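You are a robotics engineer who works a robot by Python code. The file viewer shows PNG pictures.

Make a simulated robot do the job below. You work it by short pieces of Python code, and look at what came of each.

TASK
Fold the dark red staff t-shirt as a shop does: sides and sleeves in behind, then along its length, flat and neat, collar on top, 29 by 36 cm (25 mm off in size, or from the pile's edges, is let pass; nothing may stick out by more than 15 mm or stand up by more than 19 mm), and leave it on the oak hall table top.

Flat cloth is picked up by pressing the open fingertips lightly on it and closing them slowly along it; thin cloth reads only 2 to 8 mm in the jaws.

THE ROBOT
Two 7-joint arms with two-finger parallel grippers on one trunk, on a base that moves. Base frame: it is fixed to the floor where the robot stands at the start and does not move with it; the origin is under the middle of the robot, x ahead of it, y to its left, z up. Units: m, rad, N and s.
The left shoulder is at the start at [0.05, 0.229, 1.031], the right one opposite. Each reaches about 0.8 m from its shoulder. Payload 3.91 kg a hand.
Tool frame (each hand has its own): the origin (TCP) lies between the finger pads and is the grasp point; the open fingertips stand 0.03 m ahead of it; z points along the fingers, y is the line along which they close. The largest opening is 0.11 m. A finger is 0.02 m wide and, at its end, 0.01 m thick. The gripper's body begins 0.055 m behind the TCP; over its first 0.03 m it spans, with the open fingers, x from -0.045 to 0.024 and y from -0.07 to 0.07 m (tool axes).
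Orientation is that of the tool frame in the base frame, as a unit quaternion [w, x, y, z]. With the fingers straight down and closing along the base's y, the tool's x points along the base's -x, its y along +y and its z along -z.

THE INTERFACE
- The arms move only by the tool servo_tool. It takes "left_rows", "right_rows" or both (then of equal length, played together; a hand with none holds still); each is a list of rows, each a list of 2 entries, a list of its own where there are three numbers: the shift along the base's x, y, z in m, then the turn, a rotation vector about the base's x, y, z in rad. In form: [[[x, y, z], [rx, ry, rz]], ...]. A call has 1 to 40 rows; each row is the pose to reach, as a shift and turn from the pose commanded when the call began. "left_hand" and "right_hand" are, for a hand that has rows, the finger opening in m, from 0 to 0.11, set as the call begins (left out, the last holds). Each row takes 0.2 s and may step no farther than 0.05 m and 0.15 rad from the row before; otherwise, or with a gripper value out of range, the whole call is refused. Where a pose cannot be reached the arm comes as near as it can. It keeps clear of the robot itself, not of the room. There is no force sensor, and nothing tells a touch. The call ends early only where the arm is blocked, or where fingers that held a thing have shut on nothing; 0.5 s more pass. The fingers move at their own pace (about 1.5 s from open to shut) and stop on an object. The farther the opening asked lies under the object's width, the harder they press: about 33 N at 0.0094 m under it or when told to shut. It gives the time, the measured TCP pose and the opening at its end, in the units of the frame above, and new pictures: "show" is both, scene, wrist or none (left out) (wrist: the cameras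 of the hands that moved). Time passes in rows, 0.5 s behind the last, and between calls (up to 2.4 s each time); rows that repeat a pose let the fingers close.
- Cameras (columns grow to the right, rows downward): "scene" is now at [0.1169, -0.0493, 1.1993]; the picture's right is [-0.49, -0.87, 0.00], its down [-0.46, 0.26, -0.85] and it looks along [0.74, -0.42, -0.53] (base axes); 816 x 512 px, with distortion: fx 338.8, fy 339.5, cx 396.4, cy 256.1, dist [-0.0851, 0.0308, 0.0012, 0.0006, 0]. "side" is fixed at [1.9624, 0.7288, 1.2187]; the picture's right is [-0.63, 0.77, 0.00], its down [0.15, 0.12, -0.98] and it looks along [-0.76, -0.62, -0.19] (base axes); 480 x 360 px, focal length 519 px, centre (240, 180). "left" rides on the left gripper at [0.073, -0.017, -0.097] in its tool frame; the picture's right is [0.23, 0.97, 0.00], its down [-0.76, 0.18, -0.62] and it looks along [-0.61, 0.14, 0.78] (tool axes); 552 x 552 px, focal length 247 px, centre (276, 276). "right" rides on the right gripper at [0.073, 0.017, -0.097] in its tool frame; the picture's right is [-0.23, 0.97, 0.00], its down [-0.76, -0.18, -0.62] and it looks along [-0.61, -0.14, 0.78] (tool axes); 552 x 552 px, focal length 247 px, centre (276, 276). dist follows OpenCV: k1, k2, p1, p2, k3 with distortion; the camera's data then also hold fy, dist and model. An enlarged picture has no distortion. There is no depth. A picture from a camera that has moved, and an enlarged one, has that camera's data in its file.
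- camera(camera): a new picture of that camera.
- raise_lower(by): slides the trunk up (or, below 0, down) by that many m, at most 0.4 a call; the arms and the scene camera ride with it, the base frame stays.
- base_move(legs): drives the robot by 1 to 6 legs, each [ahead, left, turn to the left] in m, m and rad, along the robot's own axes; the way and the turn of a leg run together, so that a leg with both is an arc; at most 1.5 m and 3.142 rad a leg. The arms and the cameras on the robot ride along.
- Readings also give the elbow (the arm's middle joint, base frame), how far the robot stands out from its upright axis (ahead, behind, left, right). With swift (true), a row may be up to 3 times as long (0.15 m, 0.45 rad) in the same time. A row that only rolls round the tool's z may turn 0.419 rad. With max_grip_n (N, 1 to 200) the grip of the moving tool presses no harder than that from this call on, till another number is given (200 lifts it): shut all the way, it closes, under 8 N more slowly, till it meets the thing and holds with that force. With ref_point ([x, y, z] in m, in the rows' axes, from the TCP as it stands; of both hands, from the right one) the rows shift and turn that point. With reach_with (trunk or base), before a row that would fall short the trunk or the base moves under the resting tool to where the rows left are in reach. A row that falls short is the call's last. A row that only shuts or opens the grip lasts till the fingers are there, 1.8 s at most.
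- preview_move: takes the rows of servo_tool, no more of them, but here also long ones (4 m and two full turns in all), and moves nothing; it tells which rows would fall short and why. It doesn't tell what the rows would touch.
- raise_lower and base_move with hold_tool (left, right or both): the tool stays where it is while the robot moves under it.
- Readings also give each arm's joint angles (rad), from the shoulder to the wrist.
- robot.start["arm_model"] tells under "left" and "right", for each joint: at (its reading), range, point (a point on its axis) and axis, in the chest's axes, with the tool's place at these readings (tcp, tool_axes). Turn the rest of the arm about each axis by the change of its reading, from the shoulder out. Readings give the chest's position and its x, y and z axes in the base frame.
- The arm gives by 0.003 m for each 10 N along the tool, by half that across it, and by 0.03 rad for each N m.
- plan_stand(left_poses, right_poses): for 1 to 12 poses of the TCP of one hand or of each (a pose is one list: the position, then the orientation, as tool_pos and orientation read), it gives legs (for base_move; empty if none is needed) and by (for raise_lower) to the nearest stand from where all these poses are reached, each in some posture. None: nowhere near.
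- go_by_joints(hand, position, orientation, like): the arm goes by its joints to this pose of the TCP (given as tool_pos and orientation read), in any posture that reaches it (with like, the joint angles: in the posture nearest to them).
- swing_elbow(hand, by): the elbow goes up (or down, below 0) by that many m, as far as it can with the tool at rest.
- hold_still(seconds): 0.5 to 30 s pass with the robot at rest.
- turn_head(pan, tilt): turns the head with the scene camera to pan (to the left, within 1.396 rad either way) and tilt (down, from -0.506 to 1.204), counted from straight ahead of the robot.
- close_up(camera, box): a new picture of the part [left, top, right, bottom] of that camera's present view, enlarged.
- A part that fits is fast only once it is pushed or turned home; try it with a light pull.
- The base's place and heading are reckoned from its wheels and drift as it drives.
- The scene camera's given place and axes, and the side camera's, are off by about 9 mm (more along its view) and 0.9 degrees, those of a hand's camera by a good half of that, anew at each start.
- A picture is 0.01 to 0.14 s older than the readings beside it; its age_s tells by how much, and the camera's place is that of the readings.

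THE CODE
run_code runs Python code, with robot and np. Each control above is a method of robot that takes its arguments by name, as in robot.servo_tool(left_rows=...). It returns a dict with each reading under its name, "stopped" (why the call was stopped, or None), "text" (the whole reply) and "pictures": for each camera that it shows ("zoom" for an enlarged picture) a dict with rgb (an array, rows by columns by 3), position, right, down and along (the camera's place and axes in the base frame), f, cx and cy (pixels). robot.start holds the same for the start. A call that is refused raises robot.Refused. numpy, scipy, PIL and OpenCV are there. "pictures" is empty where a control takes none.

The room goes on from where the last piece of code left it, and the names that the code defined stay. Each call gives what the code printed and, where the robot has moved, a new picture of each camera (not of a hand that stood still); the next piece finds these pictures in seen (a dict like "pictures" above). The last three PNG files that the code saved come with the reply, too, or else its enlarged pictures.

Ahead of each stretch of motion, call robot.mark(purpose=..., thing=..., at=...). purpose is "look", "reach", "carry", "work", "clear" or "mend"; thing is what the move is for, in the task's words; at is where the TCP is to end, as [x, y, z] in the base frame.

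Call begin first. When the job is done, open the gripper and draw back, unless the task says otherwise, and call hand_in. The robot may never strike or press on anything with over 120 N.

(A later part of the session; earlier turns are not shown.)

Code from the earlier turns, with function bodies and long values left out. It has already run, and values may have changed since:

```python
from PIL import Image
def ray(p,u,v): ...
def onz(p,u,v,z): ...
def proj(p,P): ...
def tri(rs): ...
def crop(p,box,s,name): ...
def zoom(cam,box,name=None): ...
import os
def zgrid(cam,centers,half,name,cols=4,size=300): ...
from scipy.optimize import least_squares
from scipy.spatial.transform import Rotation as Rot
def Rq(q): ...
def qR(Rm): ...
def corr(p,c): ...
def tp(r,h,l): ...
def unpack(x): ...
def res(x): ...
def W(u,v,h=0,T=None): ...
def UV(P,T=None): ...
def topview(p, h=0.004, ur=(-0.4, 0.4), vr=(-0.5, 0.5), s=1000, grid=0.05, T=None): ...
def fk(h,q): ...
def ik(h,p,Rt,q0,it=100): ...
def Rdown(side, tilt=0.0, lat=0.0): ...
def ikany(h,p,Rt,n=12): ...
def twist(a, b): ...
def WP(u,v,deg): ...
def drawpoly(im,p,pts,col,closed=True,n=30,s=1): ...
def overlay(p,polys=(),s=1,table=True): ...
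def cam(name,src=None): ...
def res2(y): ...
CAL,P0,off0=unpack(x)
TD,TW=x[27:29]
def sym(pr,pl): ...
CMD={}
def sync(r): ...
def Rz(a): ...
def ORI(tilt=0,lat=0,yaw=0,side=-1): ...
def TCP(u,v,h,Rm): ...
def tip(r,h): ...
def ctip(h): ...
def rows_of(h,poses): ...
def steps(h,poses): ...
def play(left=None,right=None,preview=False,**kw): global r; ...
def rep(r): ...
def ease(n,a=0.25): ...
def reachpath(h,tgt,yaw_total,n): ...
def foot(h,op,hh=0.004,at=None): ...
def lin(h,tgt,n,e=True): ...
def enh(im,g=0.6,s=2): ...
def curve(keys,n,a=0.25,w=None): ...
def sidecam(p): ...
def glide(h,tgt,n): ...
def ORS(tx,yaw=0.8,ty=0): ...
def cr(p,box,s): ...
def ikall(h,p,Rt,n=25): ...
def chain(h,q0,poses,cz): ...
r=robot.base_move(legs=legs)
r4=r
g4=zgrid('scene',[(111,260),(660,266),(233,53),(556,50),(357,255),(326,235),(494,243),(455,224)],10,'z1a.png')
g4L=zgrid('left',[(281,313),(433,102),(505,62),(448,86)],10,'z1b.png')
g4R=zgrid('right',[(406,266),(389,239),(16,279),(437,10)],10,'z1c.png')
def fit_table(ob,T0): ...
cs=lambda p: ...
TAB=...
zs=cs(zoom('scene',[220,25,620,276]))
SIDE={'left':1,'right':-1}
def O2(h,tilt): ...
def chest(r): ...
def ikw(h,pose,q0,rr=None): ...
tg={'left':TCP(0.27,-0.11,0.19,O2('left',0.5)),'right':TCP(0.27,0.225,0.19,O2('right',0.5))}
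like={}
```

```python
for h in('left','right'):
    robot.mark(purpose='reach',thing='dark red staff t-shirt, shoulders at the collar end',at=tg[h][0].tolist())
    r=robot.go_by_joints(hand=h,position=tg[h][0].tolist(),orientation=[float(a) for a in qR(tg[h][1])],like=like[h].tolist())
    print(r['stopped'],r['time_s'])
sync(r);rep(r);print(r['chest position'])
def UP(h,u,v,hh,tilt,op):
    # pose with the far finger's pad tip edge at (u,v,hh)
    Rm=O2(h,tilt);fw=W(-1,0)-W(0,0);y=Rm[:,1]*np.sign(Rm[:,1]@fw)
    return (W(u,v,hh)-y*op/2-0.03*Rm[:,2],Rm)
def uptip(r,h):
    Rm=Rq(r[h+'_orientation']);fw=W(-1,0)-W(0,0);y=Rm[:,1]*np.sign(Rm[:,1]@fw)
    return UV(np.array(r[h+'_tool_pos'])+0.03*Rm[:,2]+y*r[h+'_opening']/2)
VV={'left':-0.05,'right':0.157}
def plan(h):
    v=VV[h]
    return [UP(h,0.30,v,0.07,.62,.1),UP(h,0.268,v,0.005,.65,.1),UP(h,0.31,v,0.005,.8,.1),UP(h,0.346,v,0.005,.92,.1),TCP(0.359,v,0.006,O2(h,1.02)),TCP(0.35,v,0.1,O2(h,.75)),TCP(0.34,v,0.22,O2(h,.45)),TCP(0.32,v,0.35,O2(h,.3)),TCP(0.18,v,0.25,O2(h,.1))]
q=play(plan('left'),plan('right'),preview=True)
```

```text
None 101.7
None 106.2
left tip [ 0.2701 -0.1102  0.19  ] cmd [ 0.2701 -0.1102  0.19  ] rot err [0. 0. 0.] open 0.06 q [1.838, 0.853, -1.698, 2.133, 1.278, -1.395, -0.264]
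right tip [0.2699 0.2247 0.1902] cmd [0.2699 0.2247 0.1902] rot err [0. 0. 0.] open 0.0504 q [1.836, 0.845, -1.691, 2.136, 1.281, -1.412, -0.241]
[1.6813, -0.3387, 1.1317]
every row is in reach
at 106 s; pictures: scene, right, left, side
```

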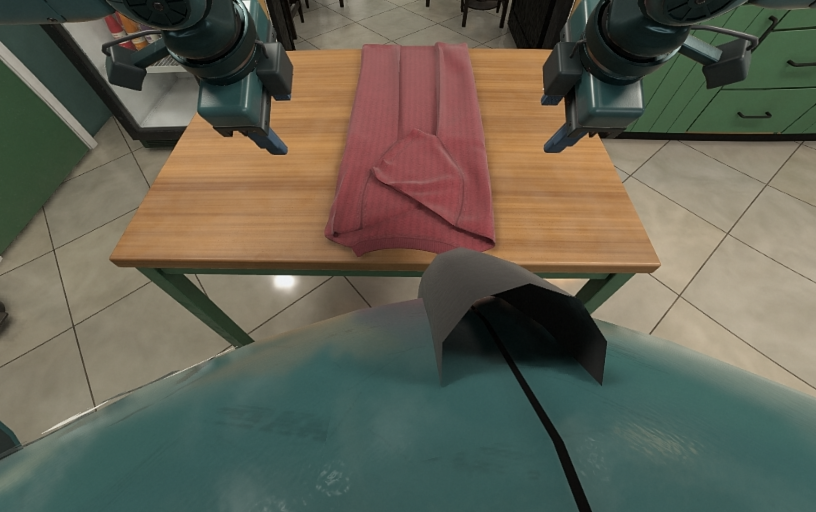

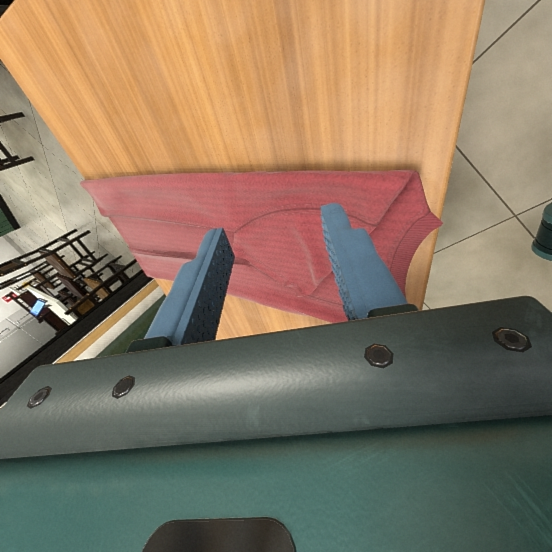

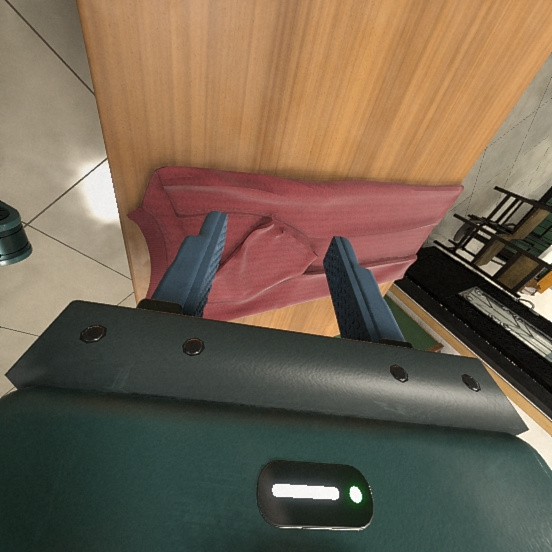

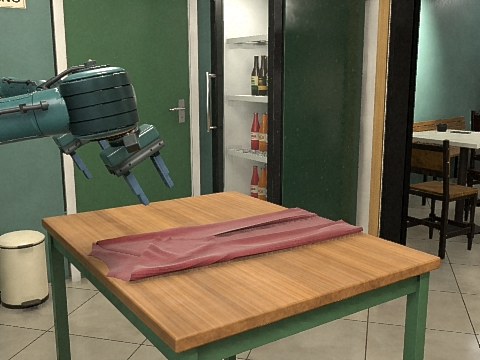

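```python
Image.fromarray(np.hstack([topview(cam('right'),h=0.005,ur=(.2,.4),vr=(.05,.25),s=3000,grid=.025),topview(cam('left'),h=0.005,ur=(.2,.4),vr=(-.15,.05),s=3000,grid=.025)])).save('z1.png')
def through(h,poses,n,a=0.25):
    P=[CMD[h]]+poses;R0=P[0][1]
    K=[np.r_[p,Rot.from_matrix(Rm@R0.T).as_rotvec()] for p,Rm in P]
    return [(k[:3],Rot.from_rotvec(k[3:]).as_matrix()@R0) for k in curve(K,n,a,w=[1,1,1,.2,.2,.2])]
PP={h:through(h,[UP(h,0.295,VV[h]+(-.012 if h=='left' else .012),0.10,.62,.1),UP(h,0.281,VV[h],0.045,.68,.1),UP(h,0.270,VV[h],0.022,.7,.1)],10) for h in VV}
for h in VV:
    print(steps(h,PP[h]))
    print([tuple(UV(p+0.03*Rm[:,2]-0.055*Rm[:,1]*np.sign(Rm[:,1]@(W(-1,0)-W(0,0))))[[0,2]].round(3).tolist()) for p,Rm in PP[h]])
```

```text
(np.float64(0.0295), 0.029)
[(0.326, 0.157), (0.341, 0.143), (0.358, 0.122), (0.372, 0.097), (0.38, 0.07), (0.381, 0.042), (0.374, 0.013), (0.365, -0.015), (0.356, -0.036), (0.35, -0.046)]
(np.float64(0.0297), 0.03)
[(0.326, 0.158), (0.34, 0.144), (0.357, 0.122), (0.369, 0.098), (0.377, 0.071), (0.38, 0.042), (0.376, 0.013), (0.365, -0.015), (0.356, -0.036), (0.35, -0.046)]
at 106 s; pictures: z1.png
```

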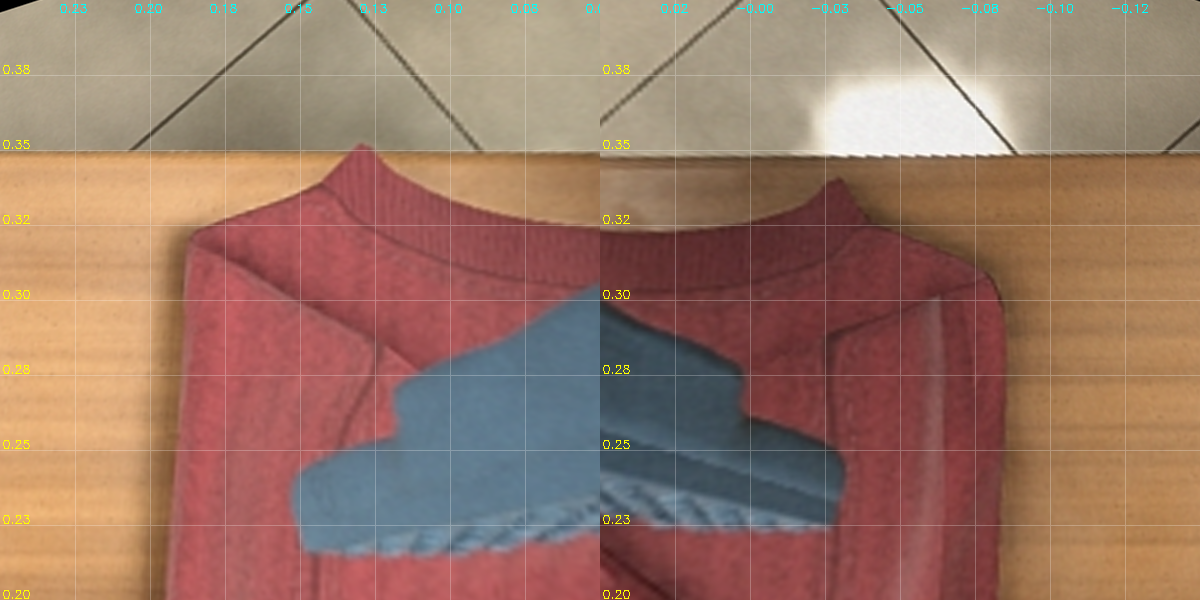

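```python
VV={'left':-0.05,'right':0.155}
PP={h:through(h,[UP(h,0.295,VV[h]+(-.012 if h=='left' else .012),0.10,.62,.11),UP(h,0.280,VV[h],0.045,.65,.11),UP(h,0.269,VV[h],0.011,.65,.11)],11) for h in VV}
for h in VV:
    print(steps(h,PP[h]))
    print([tuple(UV(p+0.03*Rm[:,2]-0.055*Rm[:,1]*np.sign(Rm[:,1]@(W(-1,0)-W(0,0))))[[0,2]].round(3).tolist()) for p,Rm in PP[h]])
robot.mark(purpose='reach',thing='dark red staff t-shirt, shoulders at the collar end',at=PP['right'][-1][0].tolist())
r=play(PP['left'],PP['right'],left_hand=0.11,right_hand=0.11,max_grip_n=25);rep(r)
for h in VV: print(uptip(r,h).round(4))
a=zoom('side',[40,190,200,310]);Image.fromarray(enh(a['rgb'],0.9,2)).save('z1.png')
```

```text
(np.float64(0.0282), 0.022)
[(0.325, 0.158), (0.339, 0.146), (0.356, 0.127), (0.37, 0.105), (0.381, 0.08), (0.385, 0.053), (0.383, 0.025), (0.374, -0.001), (0.366, -0.028), (0.36, -0.047), (0.357, -0.056)]
(np.float64(0.0285), 0.023)
[(0.325, 0.159), (0.338, 0.147), (0.355, 0.128), (0.368, 0.106), (0.378, 0.081), (0.383, 0.054), (0.384, 0.026), (0.375, -0.001), (0.366, -0.028), (0.36, -0.047), (0.357, -0.056)]
left tip [ 0.3126 -0.05   -0.0222] cmd [ 0.3128 -0.05   -0.0223] rot err [ 0.001 -0.003  0.001] open 0.1099 q [1.372, 0.588, -2.028, 2.131, 0.435, -1.332, 0.304]
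right tip [ 0.3131  0.1549 -0.0233] cmd [ 0.3128  0.155  -0.0223] rot err [ 0.002 -0.001  0.   ] open 0.1097 q [1.377, 0.532, -2.037, 2.115, 0.45, -1.365, 0.344]
[ 0.2688 -0.0501  0.011 ]
[0.2694 0.1548 0.0099]
at 109 s; pictures: scene, right, left, side, z1.png
```

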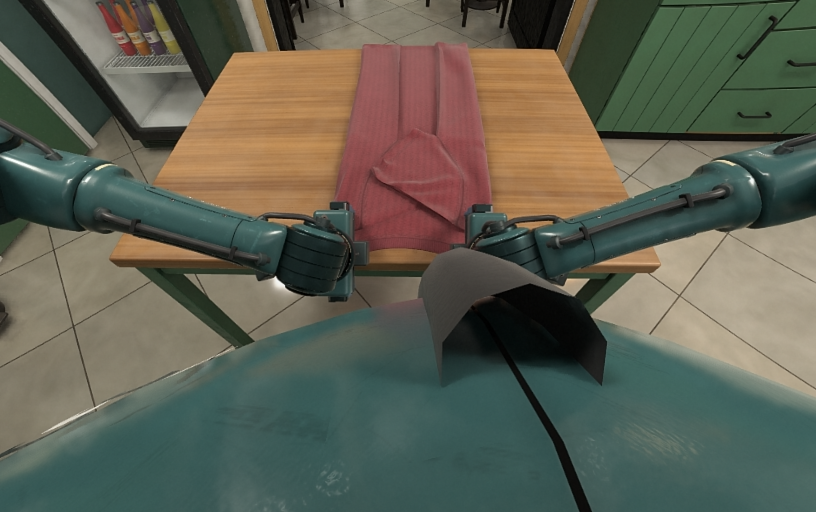

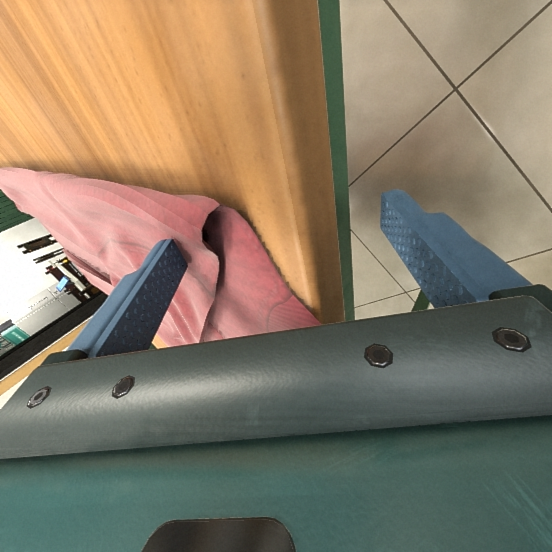

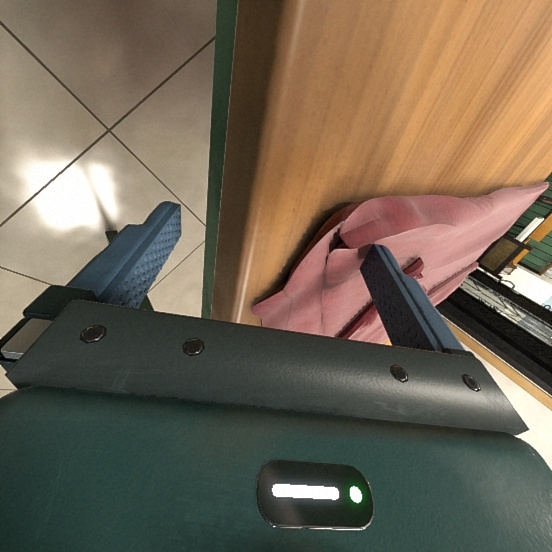

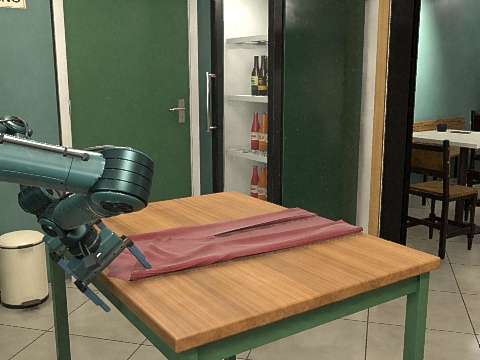

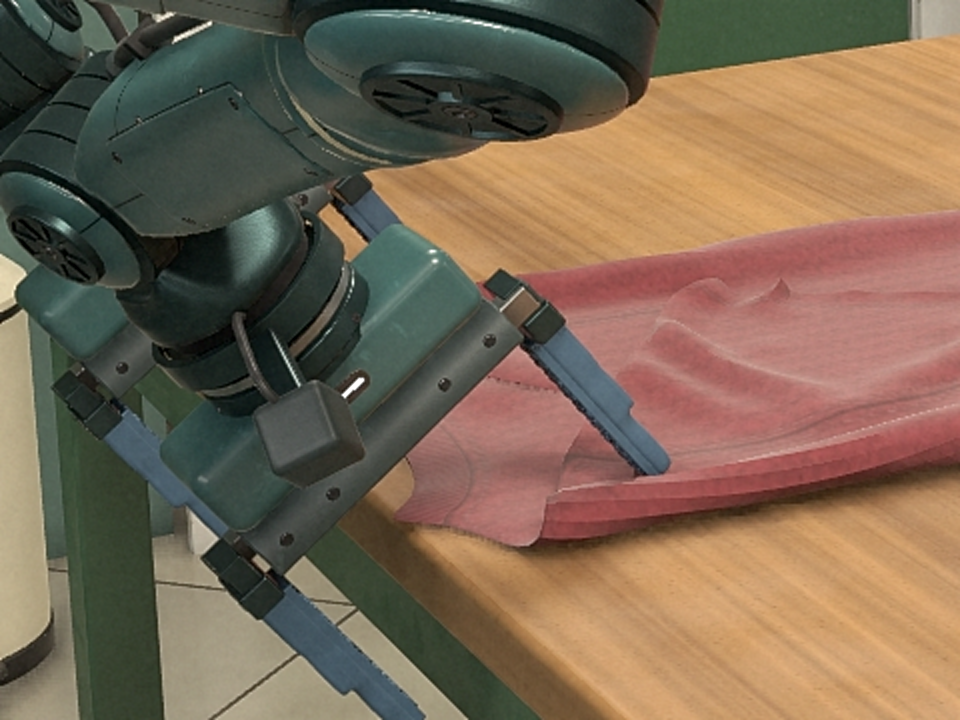

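```python
HH={'left':0.005,'right':0.006}
for k in range(3):
    r=play([UP('left',0.269,VV['left'],HH['left'],.65,.11)],[UP('right',0.269,VV['right'],HH['right'],.65,.11)])
    dev={h:uptip(r,h)[2]-HH[h] for h in VV};print(HH,dev,[uptip(r,h).round(4) for h in VV])
    ok={h:dev[h]>(0.0009 if h=='left' else 0.0002) for h in VV}
    if all(ok.values()):break
    for h in VV:
        if not ok[h]: HH[h]-=0.002
rep(r)
a=zoom('right',[120,170,320,370]);b=zoom('left',[240,170,440,370]);Image.fromarray(enh(np.hstack([b['rgb'],a['rgb']]),0.9,1.5)).save('z1.png')
```

```text
{'left': 0.005, 'right': 0.006} {'left': np.float64(0.0009372267120838539), 'right': np.float64(0.0009428826300633738)} [array([ 0.2687, -0.0505,  0.0059]), array([0.2688, 0.1548, 0.0069])]
left tip [ 0.3124 -0.0503 -0.0273] cmd [ 0.3128 -0.05   -0.0283] rot err [ 0.002 -0.     0.003] open 0.1099 q [1.36, 0.585, -2.033, 2.121, 0.419, -1.326, 0.309]
right tip [ 0.3123  0.1548 -0.0266] cmd [ 0.3128  0.155  -0.0273] rot err [0.003 0.005 0.   ] open 0.1099 q [1.367, 0.531, -2.04, 2.107, 0.436, -1.361, 0.349]
at 110 s; pictures: scene, right, left, side, z1.png
```

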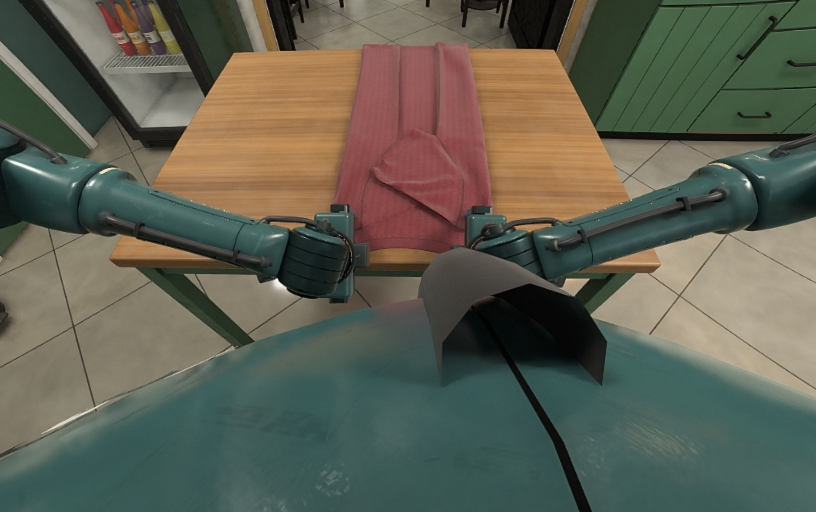

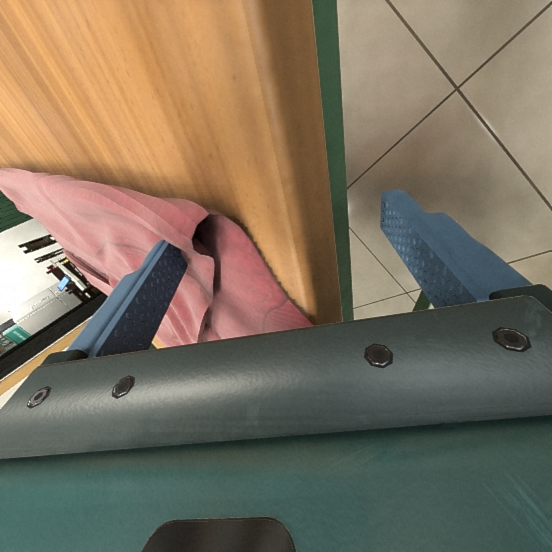

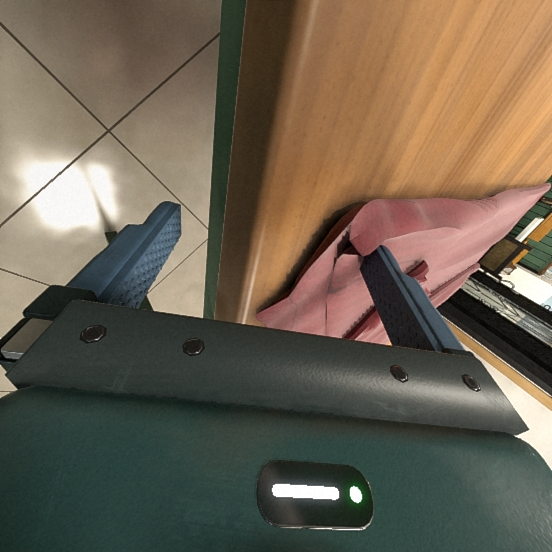

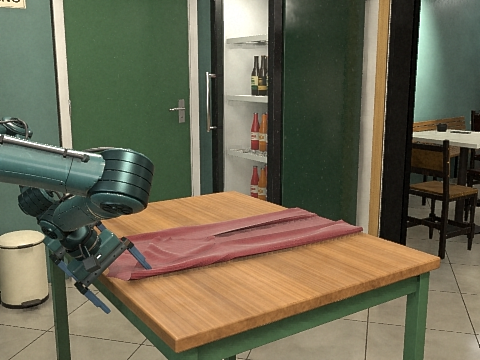

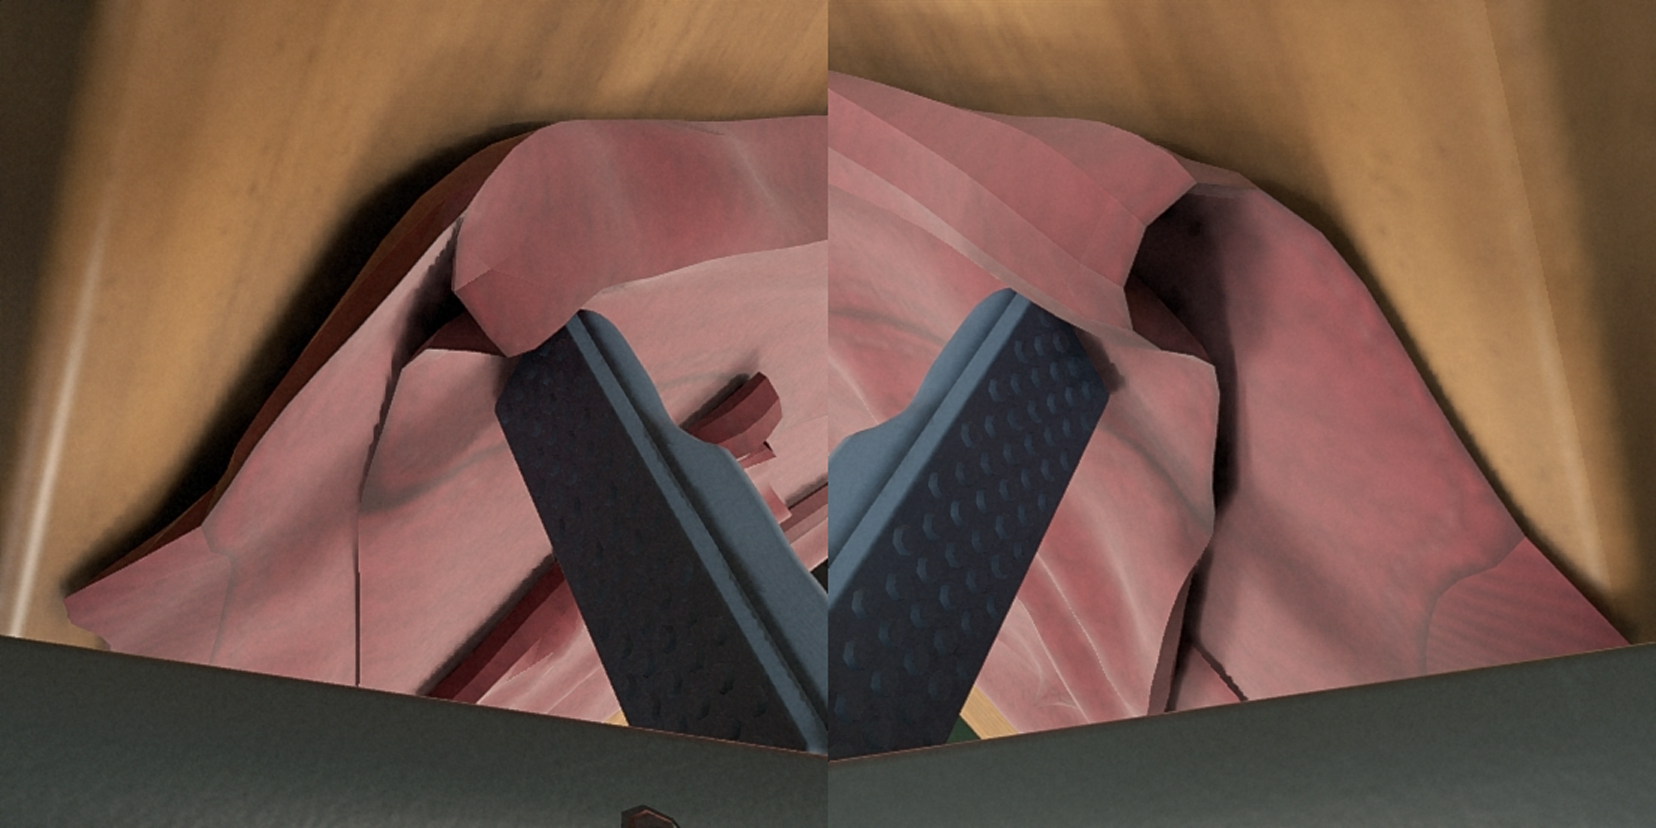

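```python
HH={'left':0.0043,'right':0.0053}
S=ease(9,0.3)
PP={h:[UP(h,0.269+0.075*s,VV[h],HH[h],.65+.25*s,.11) for s in S] for h in VV}
robot.mark(purpose='work',thing='dark red staff t-shirt, slide the collar end over the table edge',at=PP['right'][-1][0].tolist())
r=play(PP['left'],PP['right']);rep(r);print([uptip(r,h).round(4) for h in VV])
a=zoom('right',[120,130,420,430]);b=zoom('left',[130,130,430,430]);Image.fromarray(enh(np.hstack([b['rgb'],a['rgb']]),0.9,1.5)).save('z1.png')
a=zoom('side',[20,200,180,320]);Image.fromarray(enh(a['rgb'],0.9,2)).save('z2.png')
```

```text
left tip [ 0.3779 -0.0497 -0.038 ] cmd [ 0.3782 -0.05   -0.0388] rot err [ 0.004 -0.001  0.003] open 0.1099 q [1.169, 0.511, -2.206, 2.246, -0.068, -1.67, 0.538]
right tip [ 0.3785  0.155  -0.0376] cmd [ 0.3782  0.155  -0.0378] rot err [-0.001  0.012  0.003] open 0.1099 q [1.182, 0.438, -2.225, 2.227, -0.035, -1.719, 0.585]
[array([ 0.3437, -0.0499,  0.005 ]), array([0.3449, 0.1551, 0.0059])]
at 113 s; pictures: scene, right, left, side, z1.png, z2.png
```

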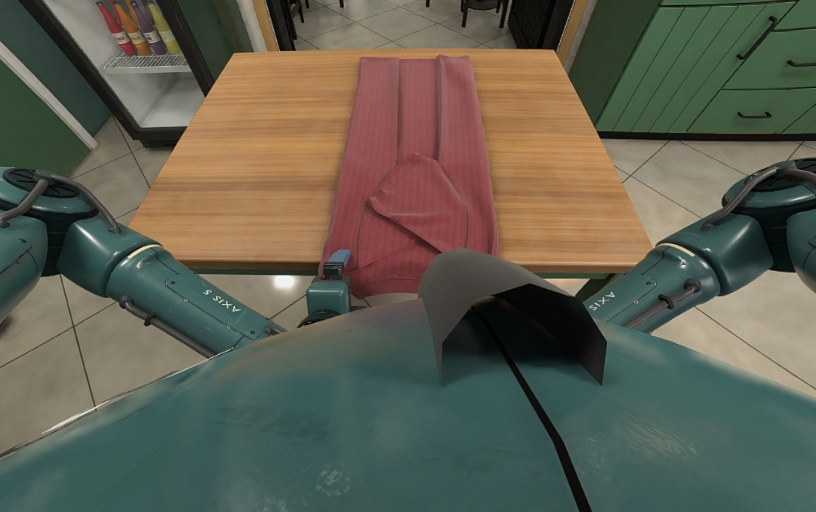

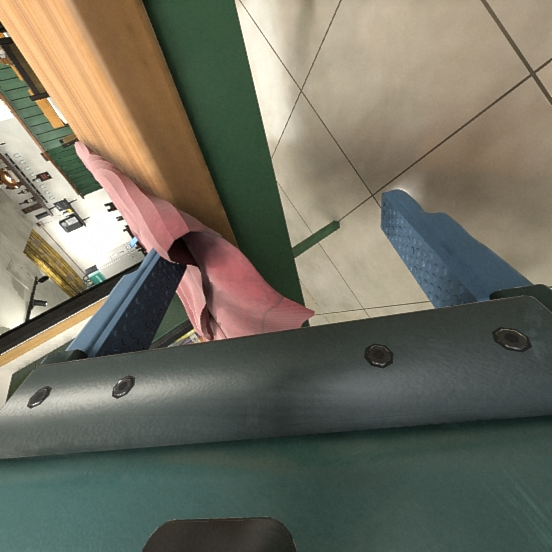

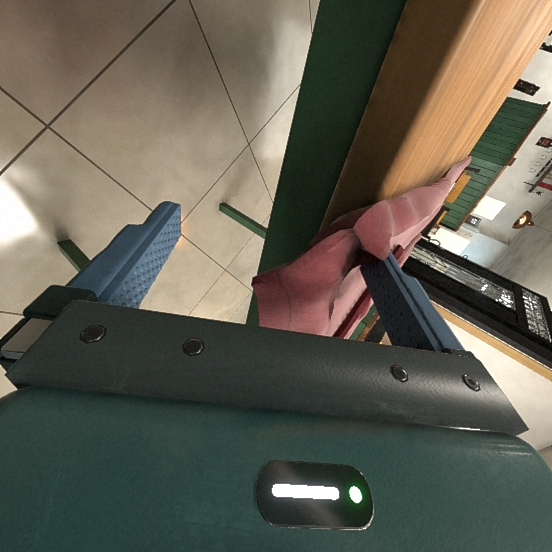

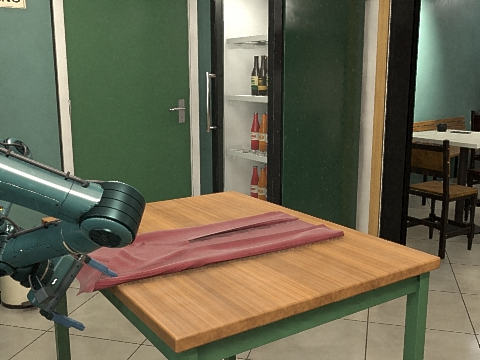

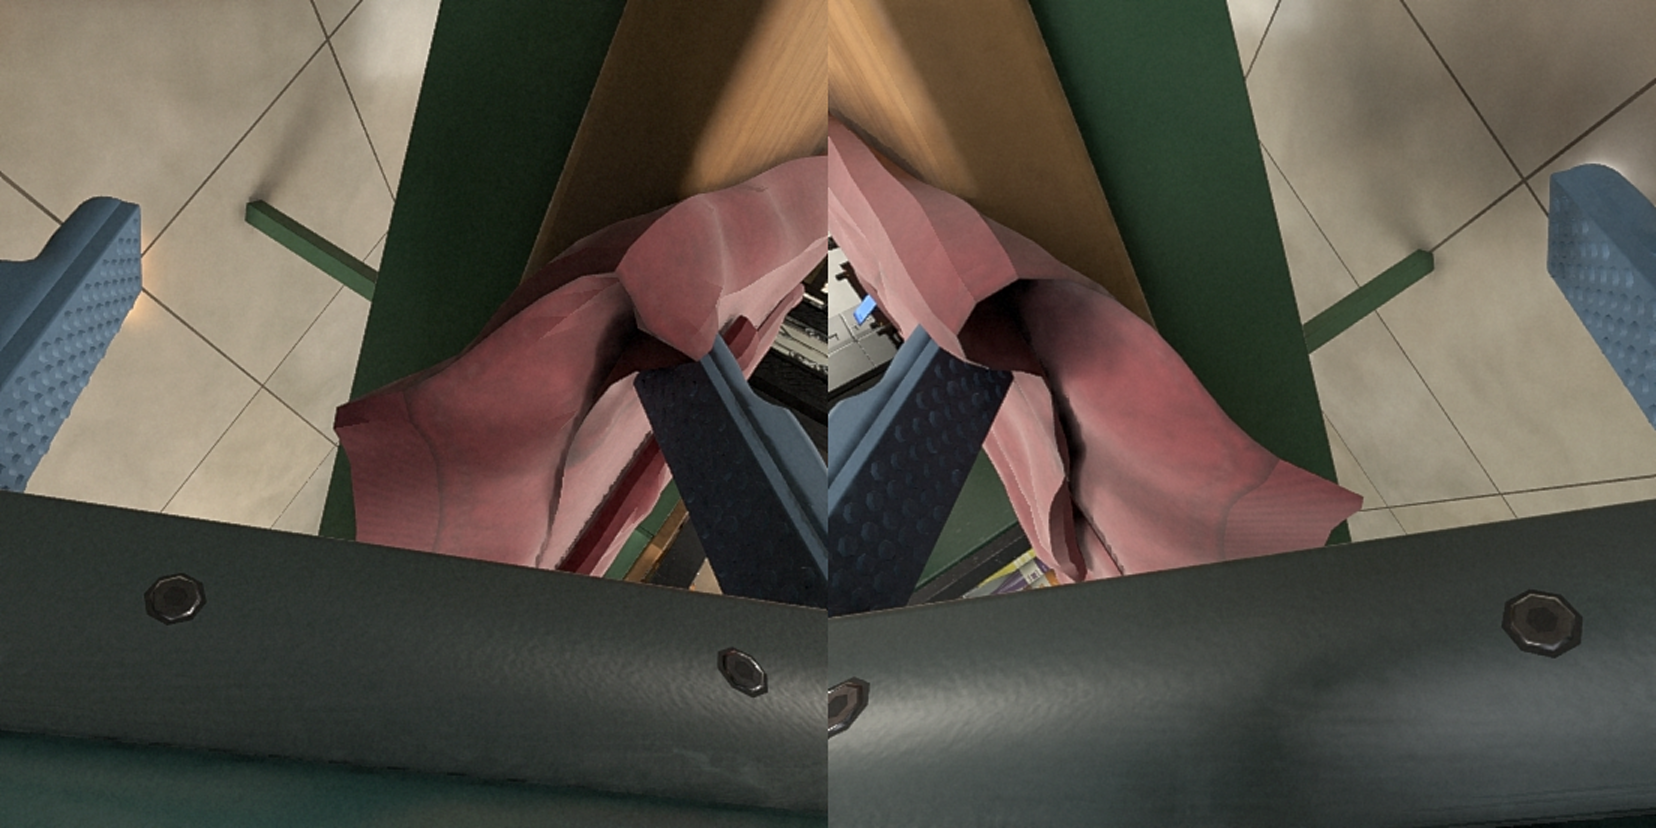

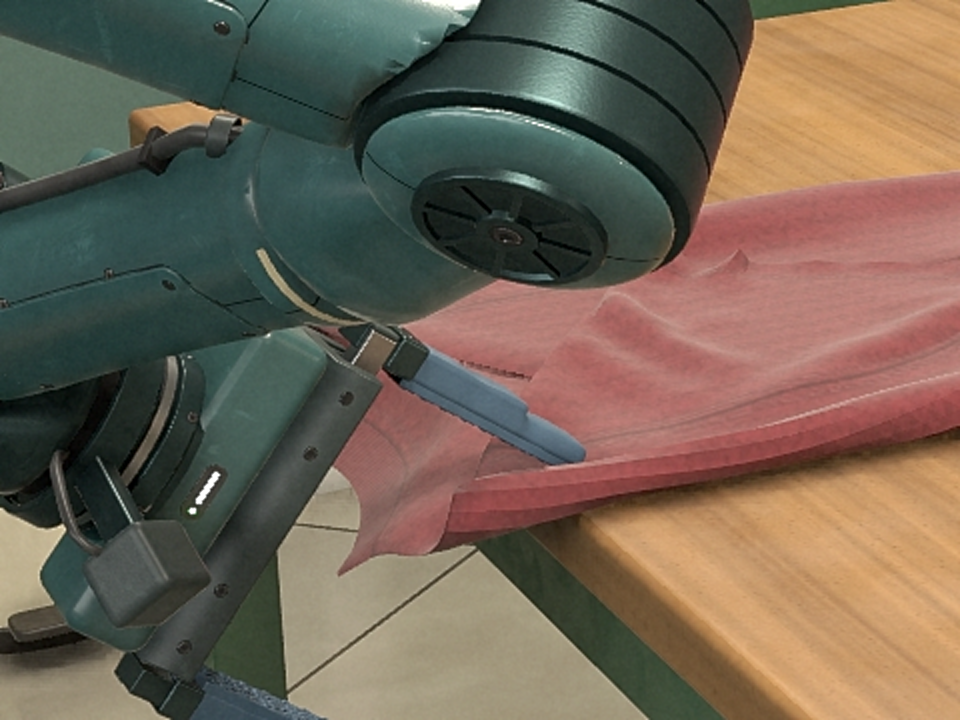

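```python
PP={h:[UP(h,0.348,VV[h],HH[h]+0.0005,.91,.11)] for h in VV}
for h in VV:
    p0,R0=PP[h][0];p1,R1=TCP(0.3555,VV[h],0.007,O2(h,1.0));rv=Rot.from_matrix(R1@R0.T).as_rotvec()
    PP[h]+=[(p0+(p1-p0)*s,Rot.from_rotvec(rv*s).as_matrix()@R0) for s in(0.35,0.75,1)]
robot.mark(purpose='reach',thing='dark red staff t-shirt, grip both shoulders',at=PP['right'][-1][0].tolist())
r=play(PP['left'],PP['right']);rep(r)
r=play([CMD['left']],[CMD['right']],left_hand=0,right_hand=0,max_grip_n=20);rep(r)
a=zoom('right',[150,130,400,380]);b=zoom('left',[150,130,400,380]);Image.fromarray(enh(np.hstack([b['rgb'],a['rgb']]),0.9,1.5)).save('z1.png')
a=zoom('side',[20,200,180,320]);Image.fromarray(enh(a['rgb'],0.9,2)).save('z2.png')
```

```text
left tip [ 0.3555 -0.0499  0.0076] cmd [ 0.3555 -0.05    0.007 ] rot err [-0.001 -0.002  0.001] open 0.1099 q [1.251, 0.527, -2.178, 2.309, -0.077, -1.728, 0.501]
right tip [0.3553 0.1547 0.0076] cmd [0.3555 0.155  0.007 ] rot err [-0.001  0.002  0.003] open 0.1097 q [1.271, 0.452, -2.192, 2.288, -0.028, -1.77, 0.552]
left tip [ 0.3554 -0.0496  0.0078] cmd [ 0.3555 -0.05    0.007 ] rot err [ 0.001  0.003 -0.   ] open 0.0055 q [1.25, 0.527, -2.18, 2.307, -0.084, -1.73, 0.501]
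right tip [0.3553 0.1551 0.0076] cmd [0.3555 0.155  0.007 ] rot err [-0.001  0.007  0.003] open 0.0046 q [1.269, 0.454, -2.194, 2.286, -0.037, -1.772, 0.552]
at 118 s; pictures: scene, right, left, side, z1.png, z2.png
```

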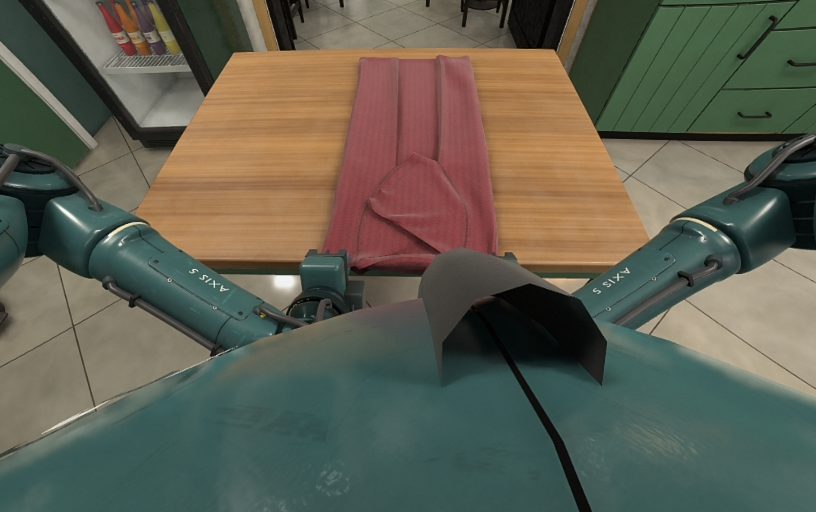

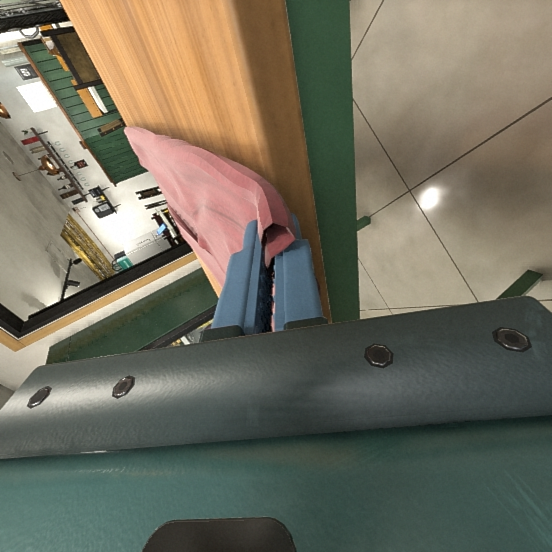

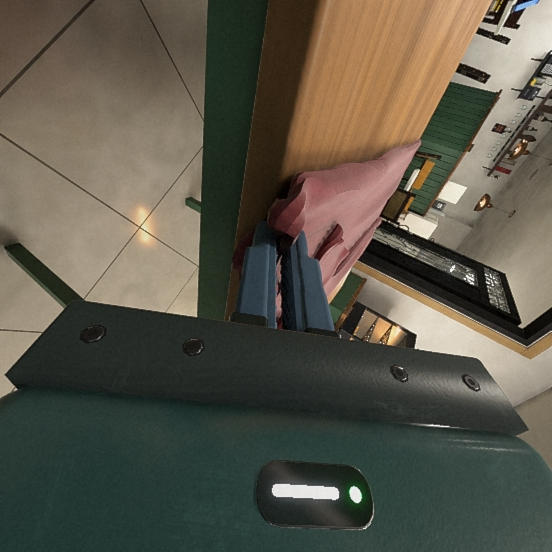

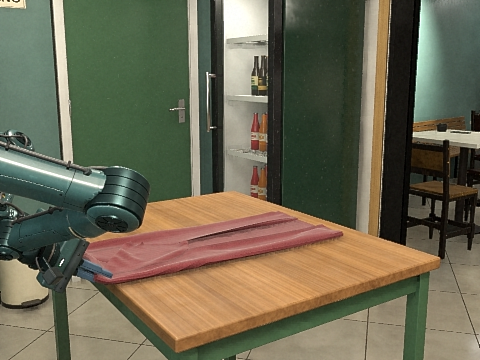

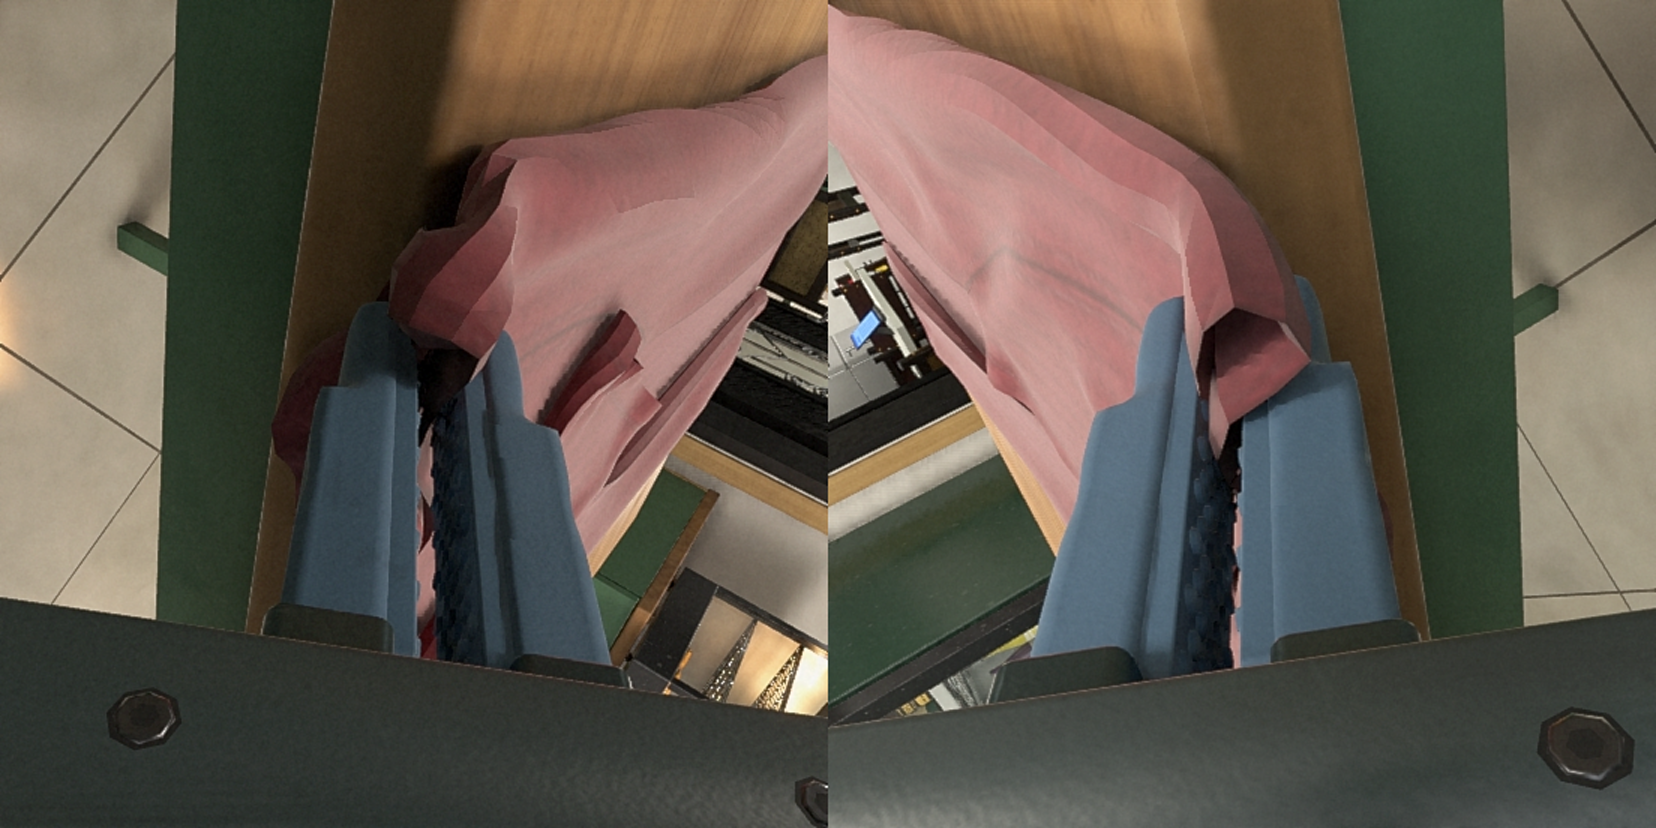

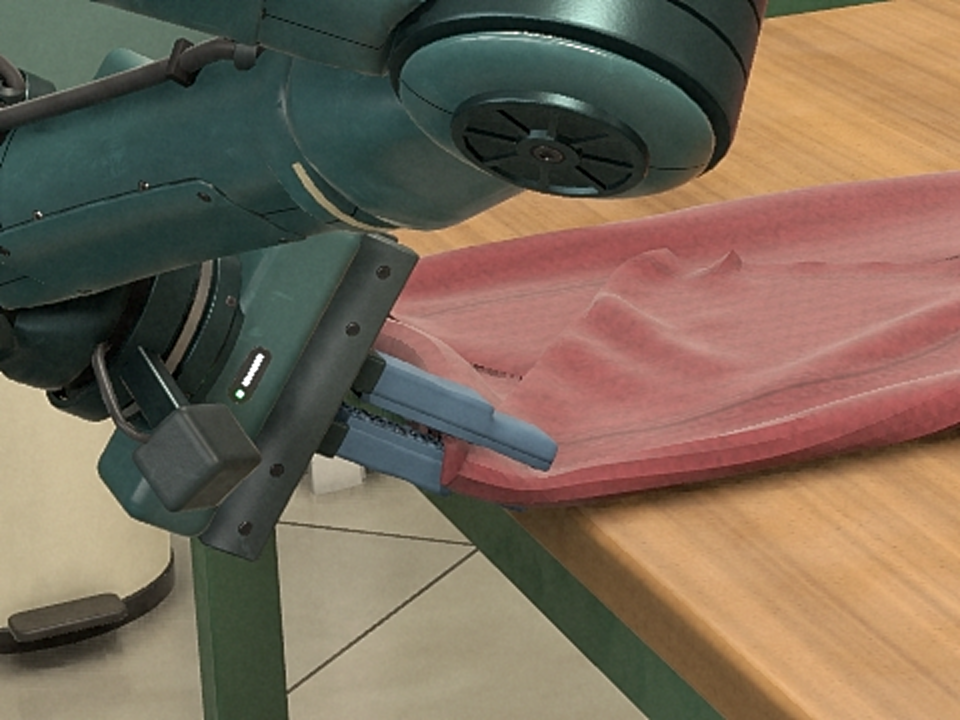

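```python
VV={'left':-0.0515,'right':0.1565}
C=curve([(0.3555,0.007,1.0),(0.358,0.04,0.8),(0.375,0.085,0.5),(0.405,0.13,0.25),(0.435,0.16,0.1)],11,a=0.25,w=[1,1,.15])
PP={h:[TCP(u,VV[h],hh,O2(h,t)) for u,hh,t in C] for h in VV}
print([steps(h,PP[h]) for h in VV])
fut=[(0.33,0.23,0.15),(0.22,0.265,0.25),(0.13,0.2,0.35),(0.05,0.135,0.45)]
q=play(*[PP[h]+[TCP(u,VV[h],hh,O2(h,t)) for u,hh,t in fut] for h in('left','right')],preview=True)
if 'every row is in reach' in q['text']:
    robot.mark(purpose='work',thing='dark red staff t-shirt, fold along its length',at=PP['right'][-1][0].tolist())
    r=play(PP['left'],PP['right'],left_hand=0,right_hand=0,max_grip_n=25);rep(r)
    a=zoom('side',[0,120,300,345]);Image.fromarray(enh(a['rgb'],0.9,2)).save('z1.png')
    zs=cs(zoom('scene',[220,25,620,276]))
    Image.fromarray(topview(zs,h=0.008,ur=(-.25,.40),vr=(-.15,.3),s=1400)).save('z2.png')
```

```text
[(np.float64(0.0203), 0.116), (np.float64(0.0203), 0.116)]
every row is in reach
left tip [ 0.4356 -0.0516  0.1608] cmd [ 0.435  -0.0515  0.16  ] rot err [-0.002 -0.001  0.002] open 0.0048 q [1.672, 0.688, -1.477, 2.356, 1.641, -1.637, 0.093]
right tip [0.4347 0.1564 0.1597] cmd [0.435  0.1565 0.16  ] rot err [0.004 0.004 0.   ] open 0.0043 q [1.655, 0.628, -1.464, 2.34, 1.625, -1.655, 0.152]
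at 121 s; pictures: scene, right, left, side, z1.png, z2.png
```

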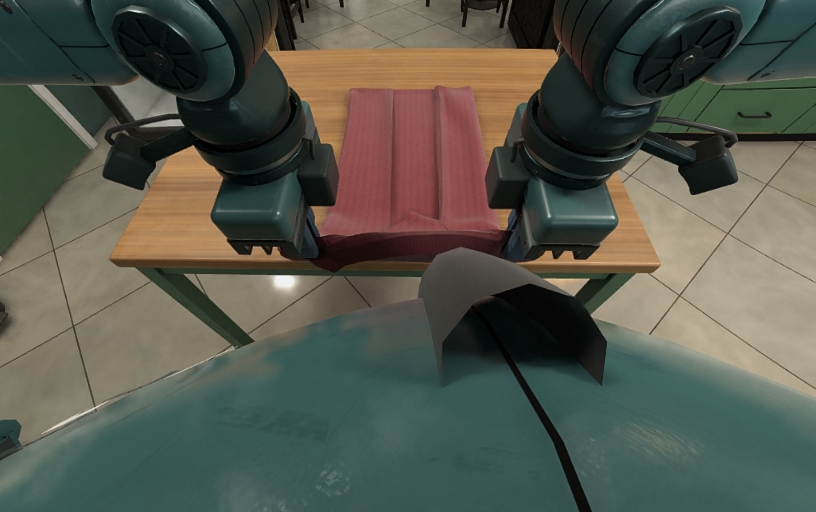

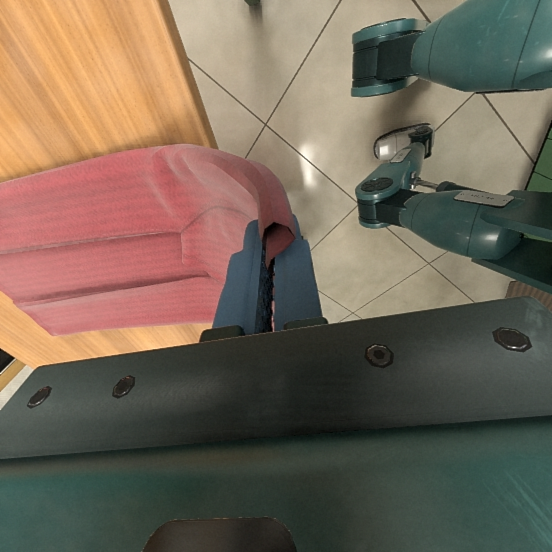

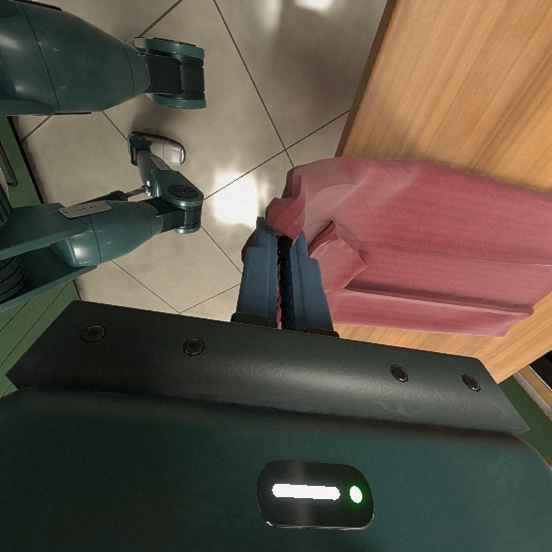

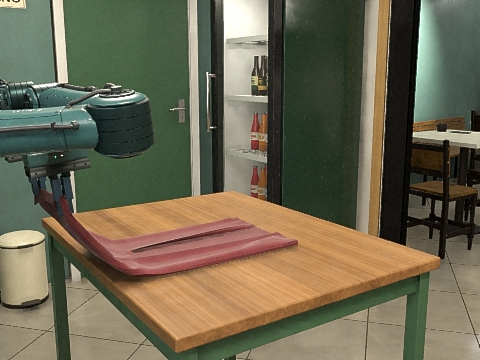

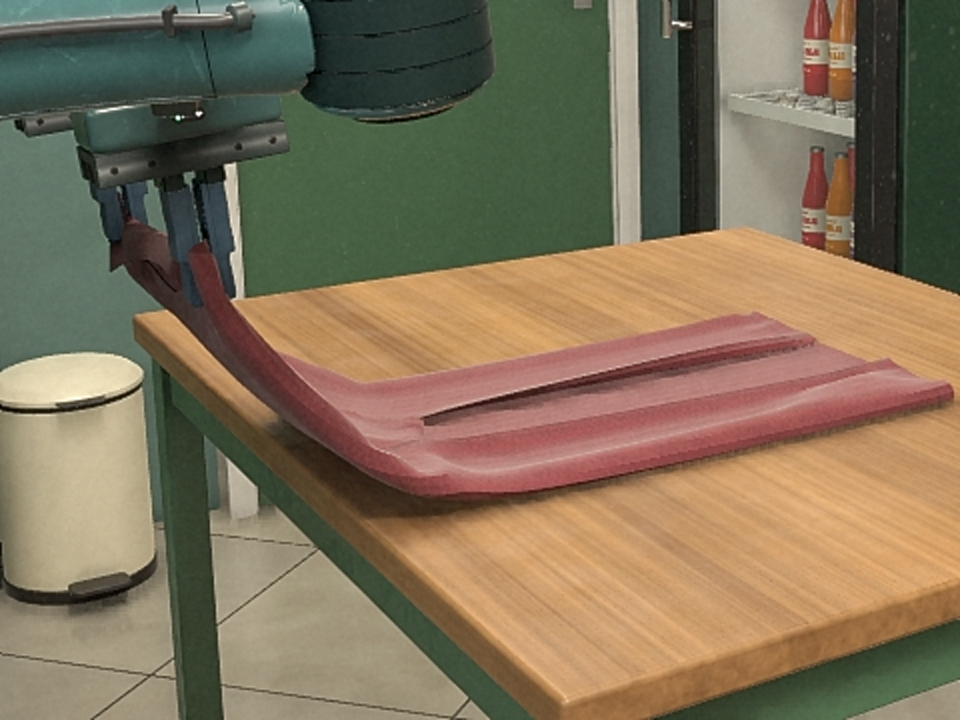

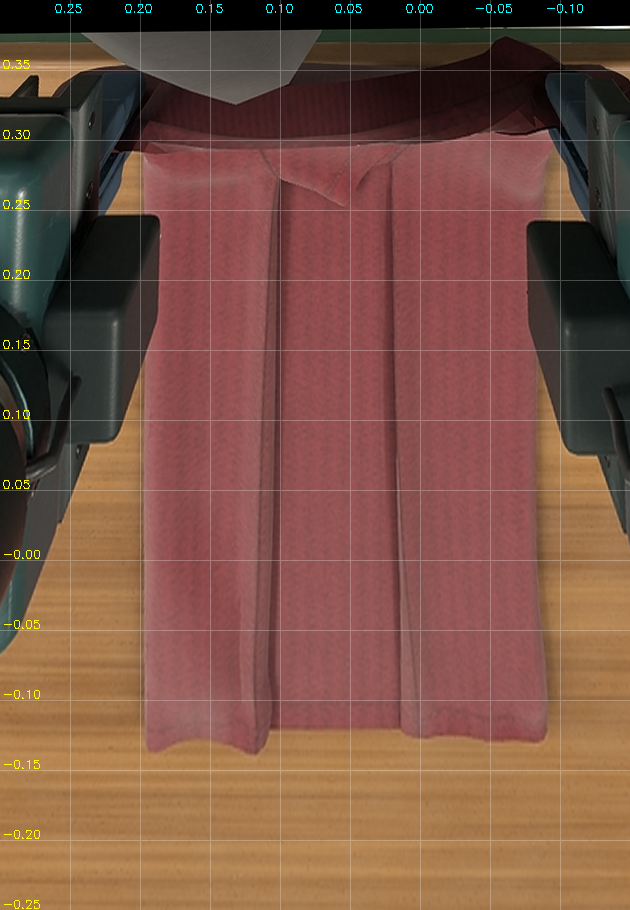

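```python
a=zoom('left',[200,140,420,360]);b=zoom('scene',[280,205,540,300]);
Image.fromarray(enh(a['rgb'],0.8,1.4)).save('z2.png');Image.fromarray(enh(b['rgb'],0.7,1.2)).save('z3.png')
K=[(0.317,0.243,0.15),(0.183,0.275,0.25),(0.083,0.170,0.38),(0.045,0.128,0.45),(0.043,0.126,0.45)]
PP={h:[TCP(u,VV[h]+0.001,hh,O2(h,t)) for u,hh,t in K] for h in VV}
print([steps(h,PP[h]) for h in VV])
q=play(PP['left'],PP['right'],preview=True)
if 'every row is in reach' in q['text']:
    robot.mark(purpose='work',thing='dark red staff t-shirt, fold along its length',at=PP['right'][-1][0].tolist())
    t0=r['time_s'];r=play(PP['left'],PP['right'],swift=True);rep(r);print(r['time_s']-t0)
    a=zoom('side',[90,130,330,310]);Image.fromarray(enh(a['rgb'],0.9,2)).save('z1.png')
```

```text
[(np.float64(0.1434), 0.13), (np.float64(0.1434), 0.13)]
every row is in reach
left tip [ 0.0433 -0.0508  0.1261] cmd [ 0.043  -0.0505  0.126 ] rot err [-0.004 -0.004  0.006] open 0.0048 q [1.578, 0.206, -1.602, 0.862, 1.309, -1.206, -0.862]
right tip [0.0427 0.1576 0.1258] cmd [0.043  0.1575 0.126 ] rot err [-0.003  0.006 -0.004] open 0.0043 q [1.566, 0.208, -1.581, 0.881, 1.278, -1.21, -0.827]
2.3999999999999915
at 123 s; pictures: scene, right, left, side, z2.png, z3.png, z1.png
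```

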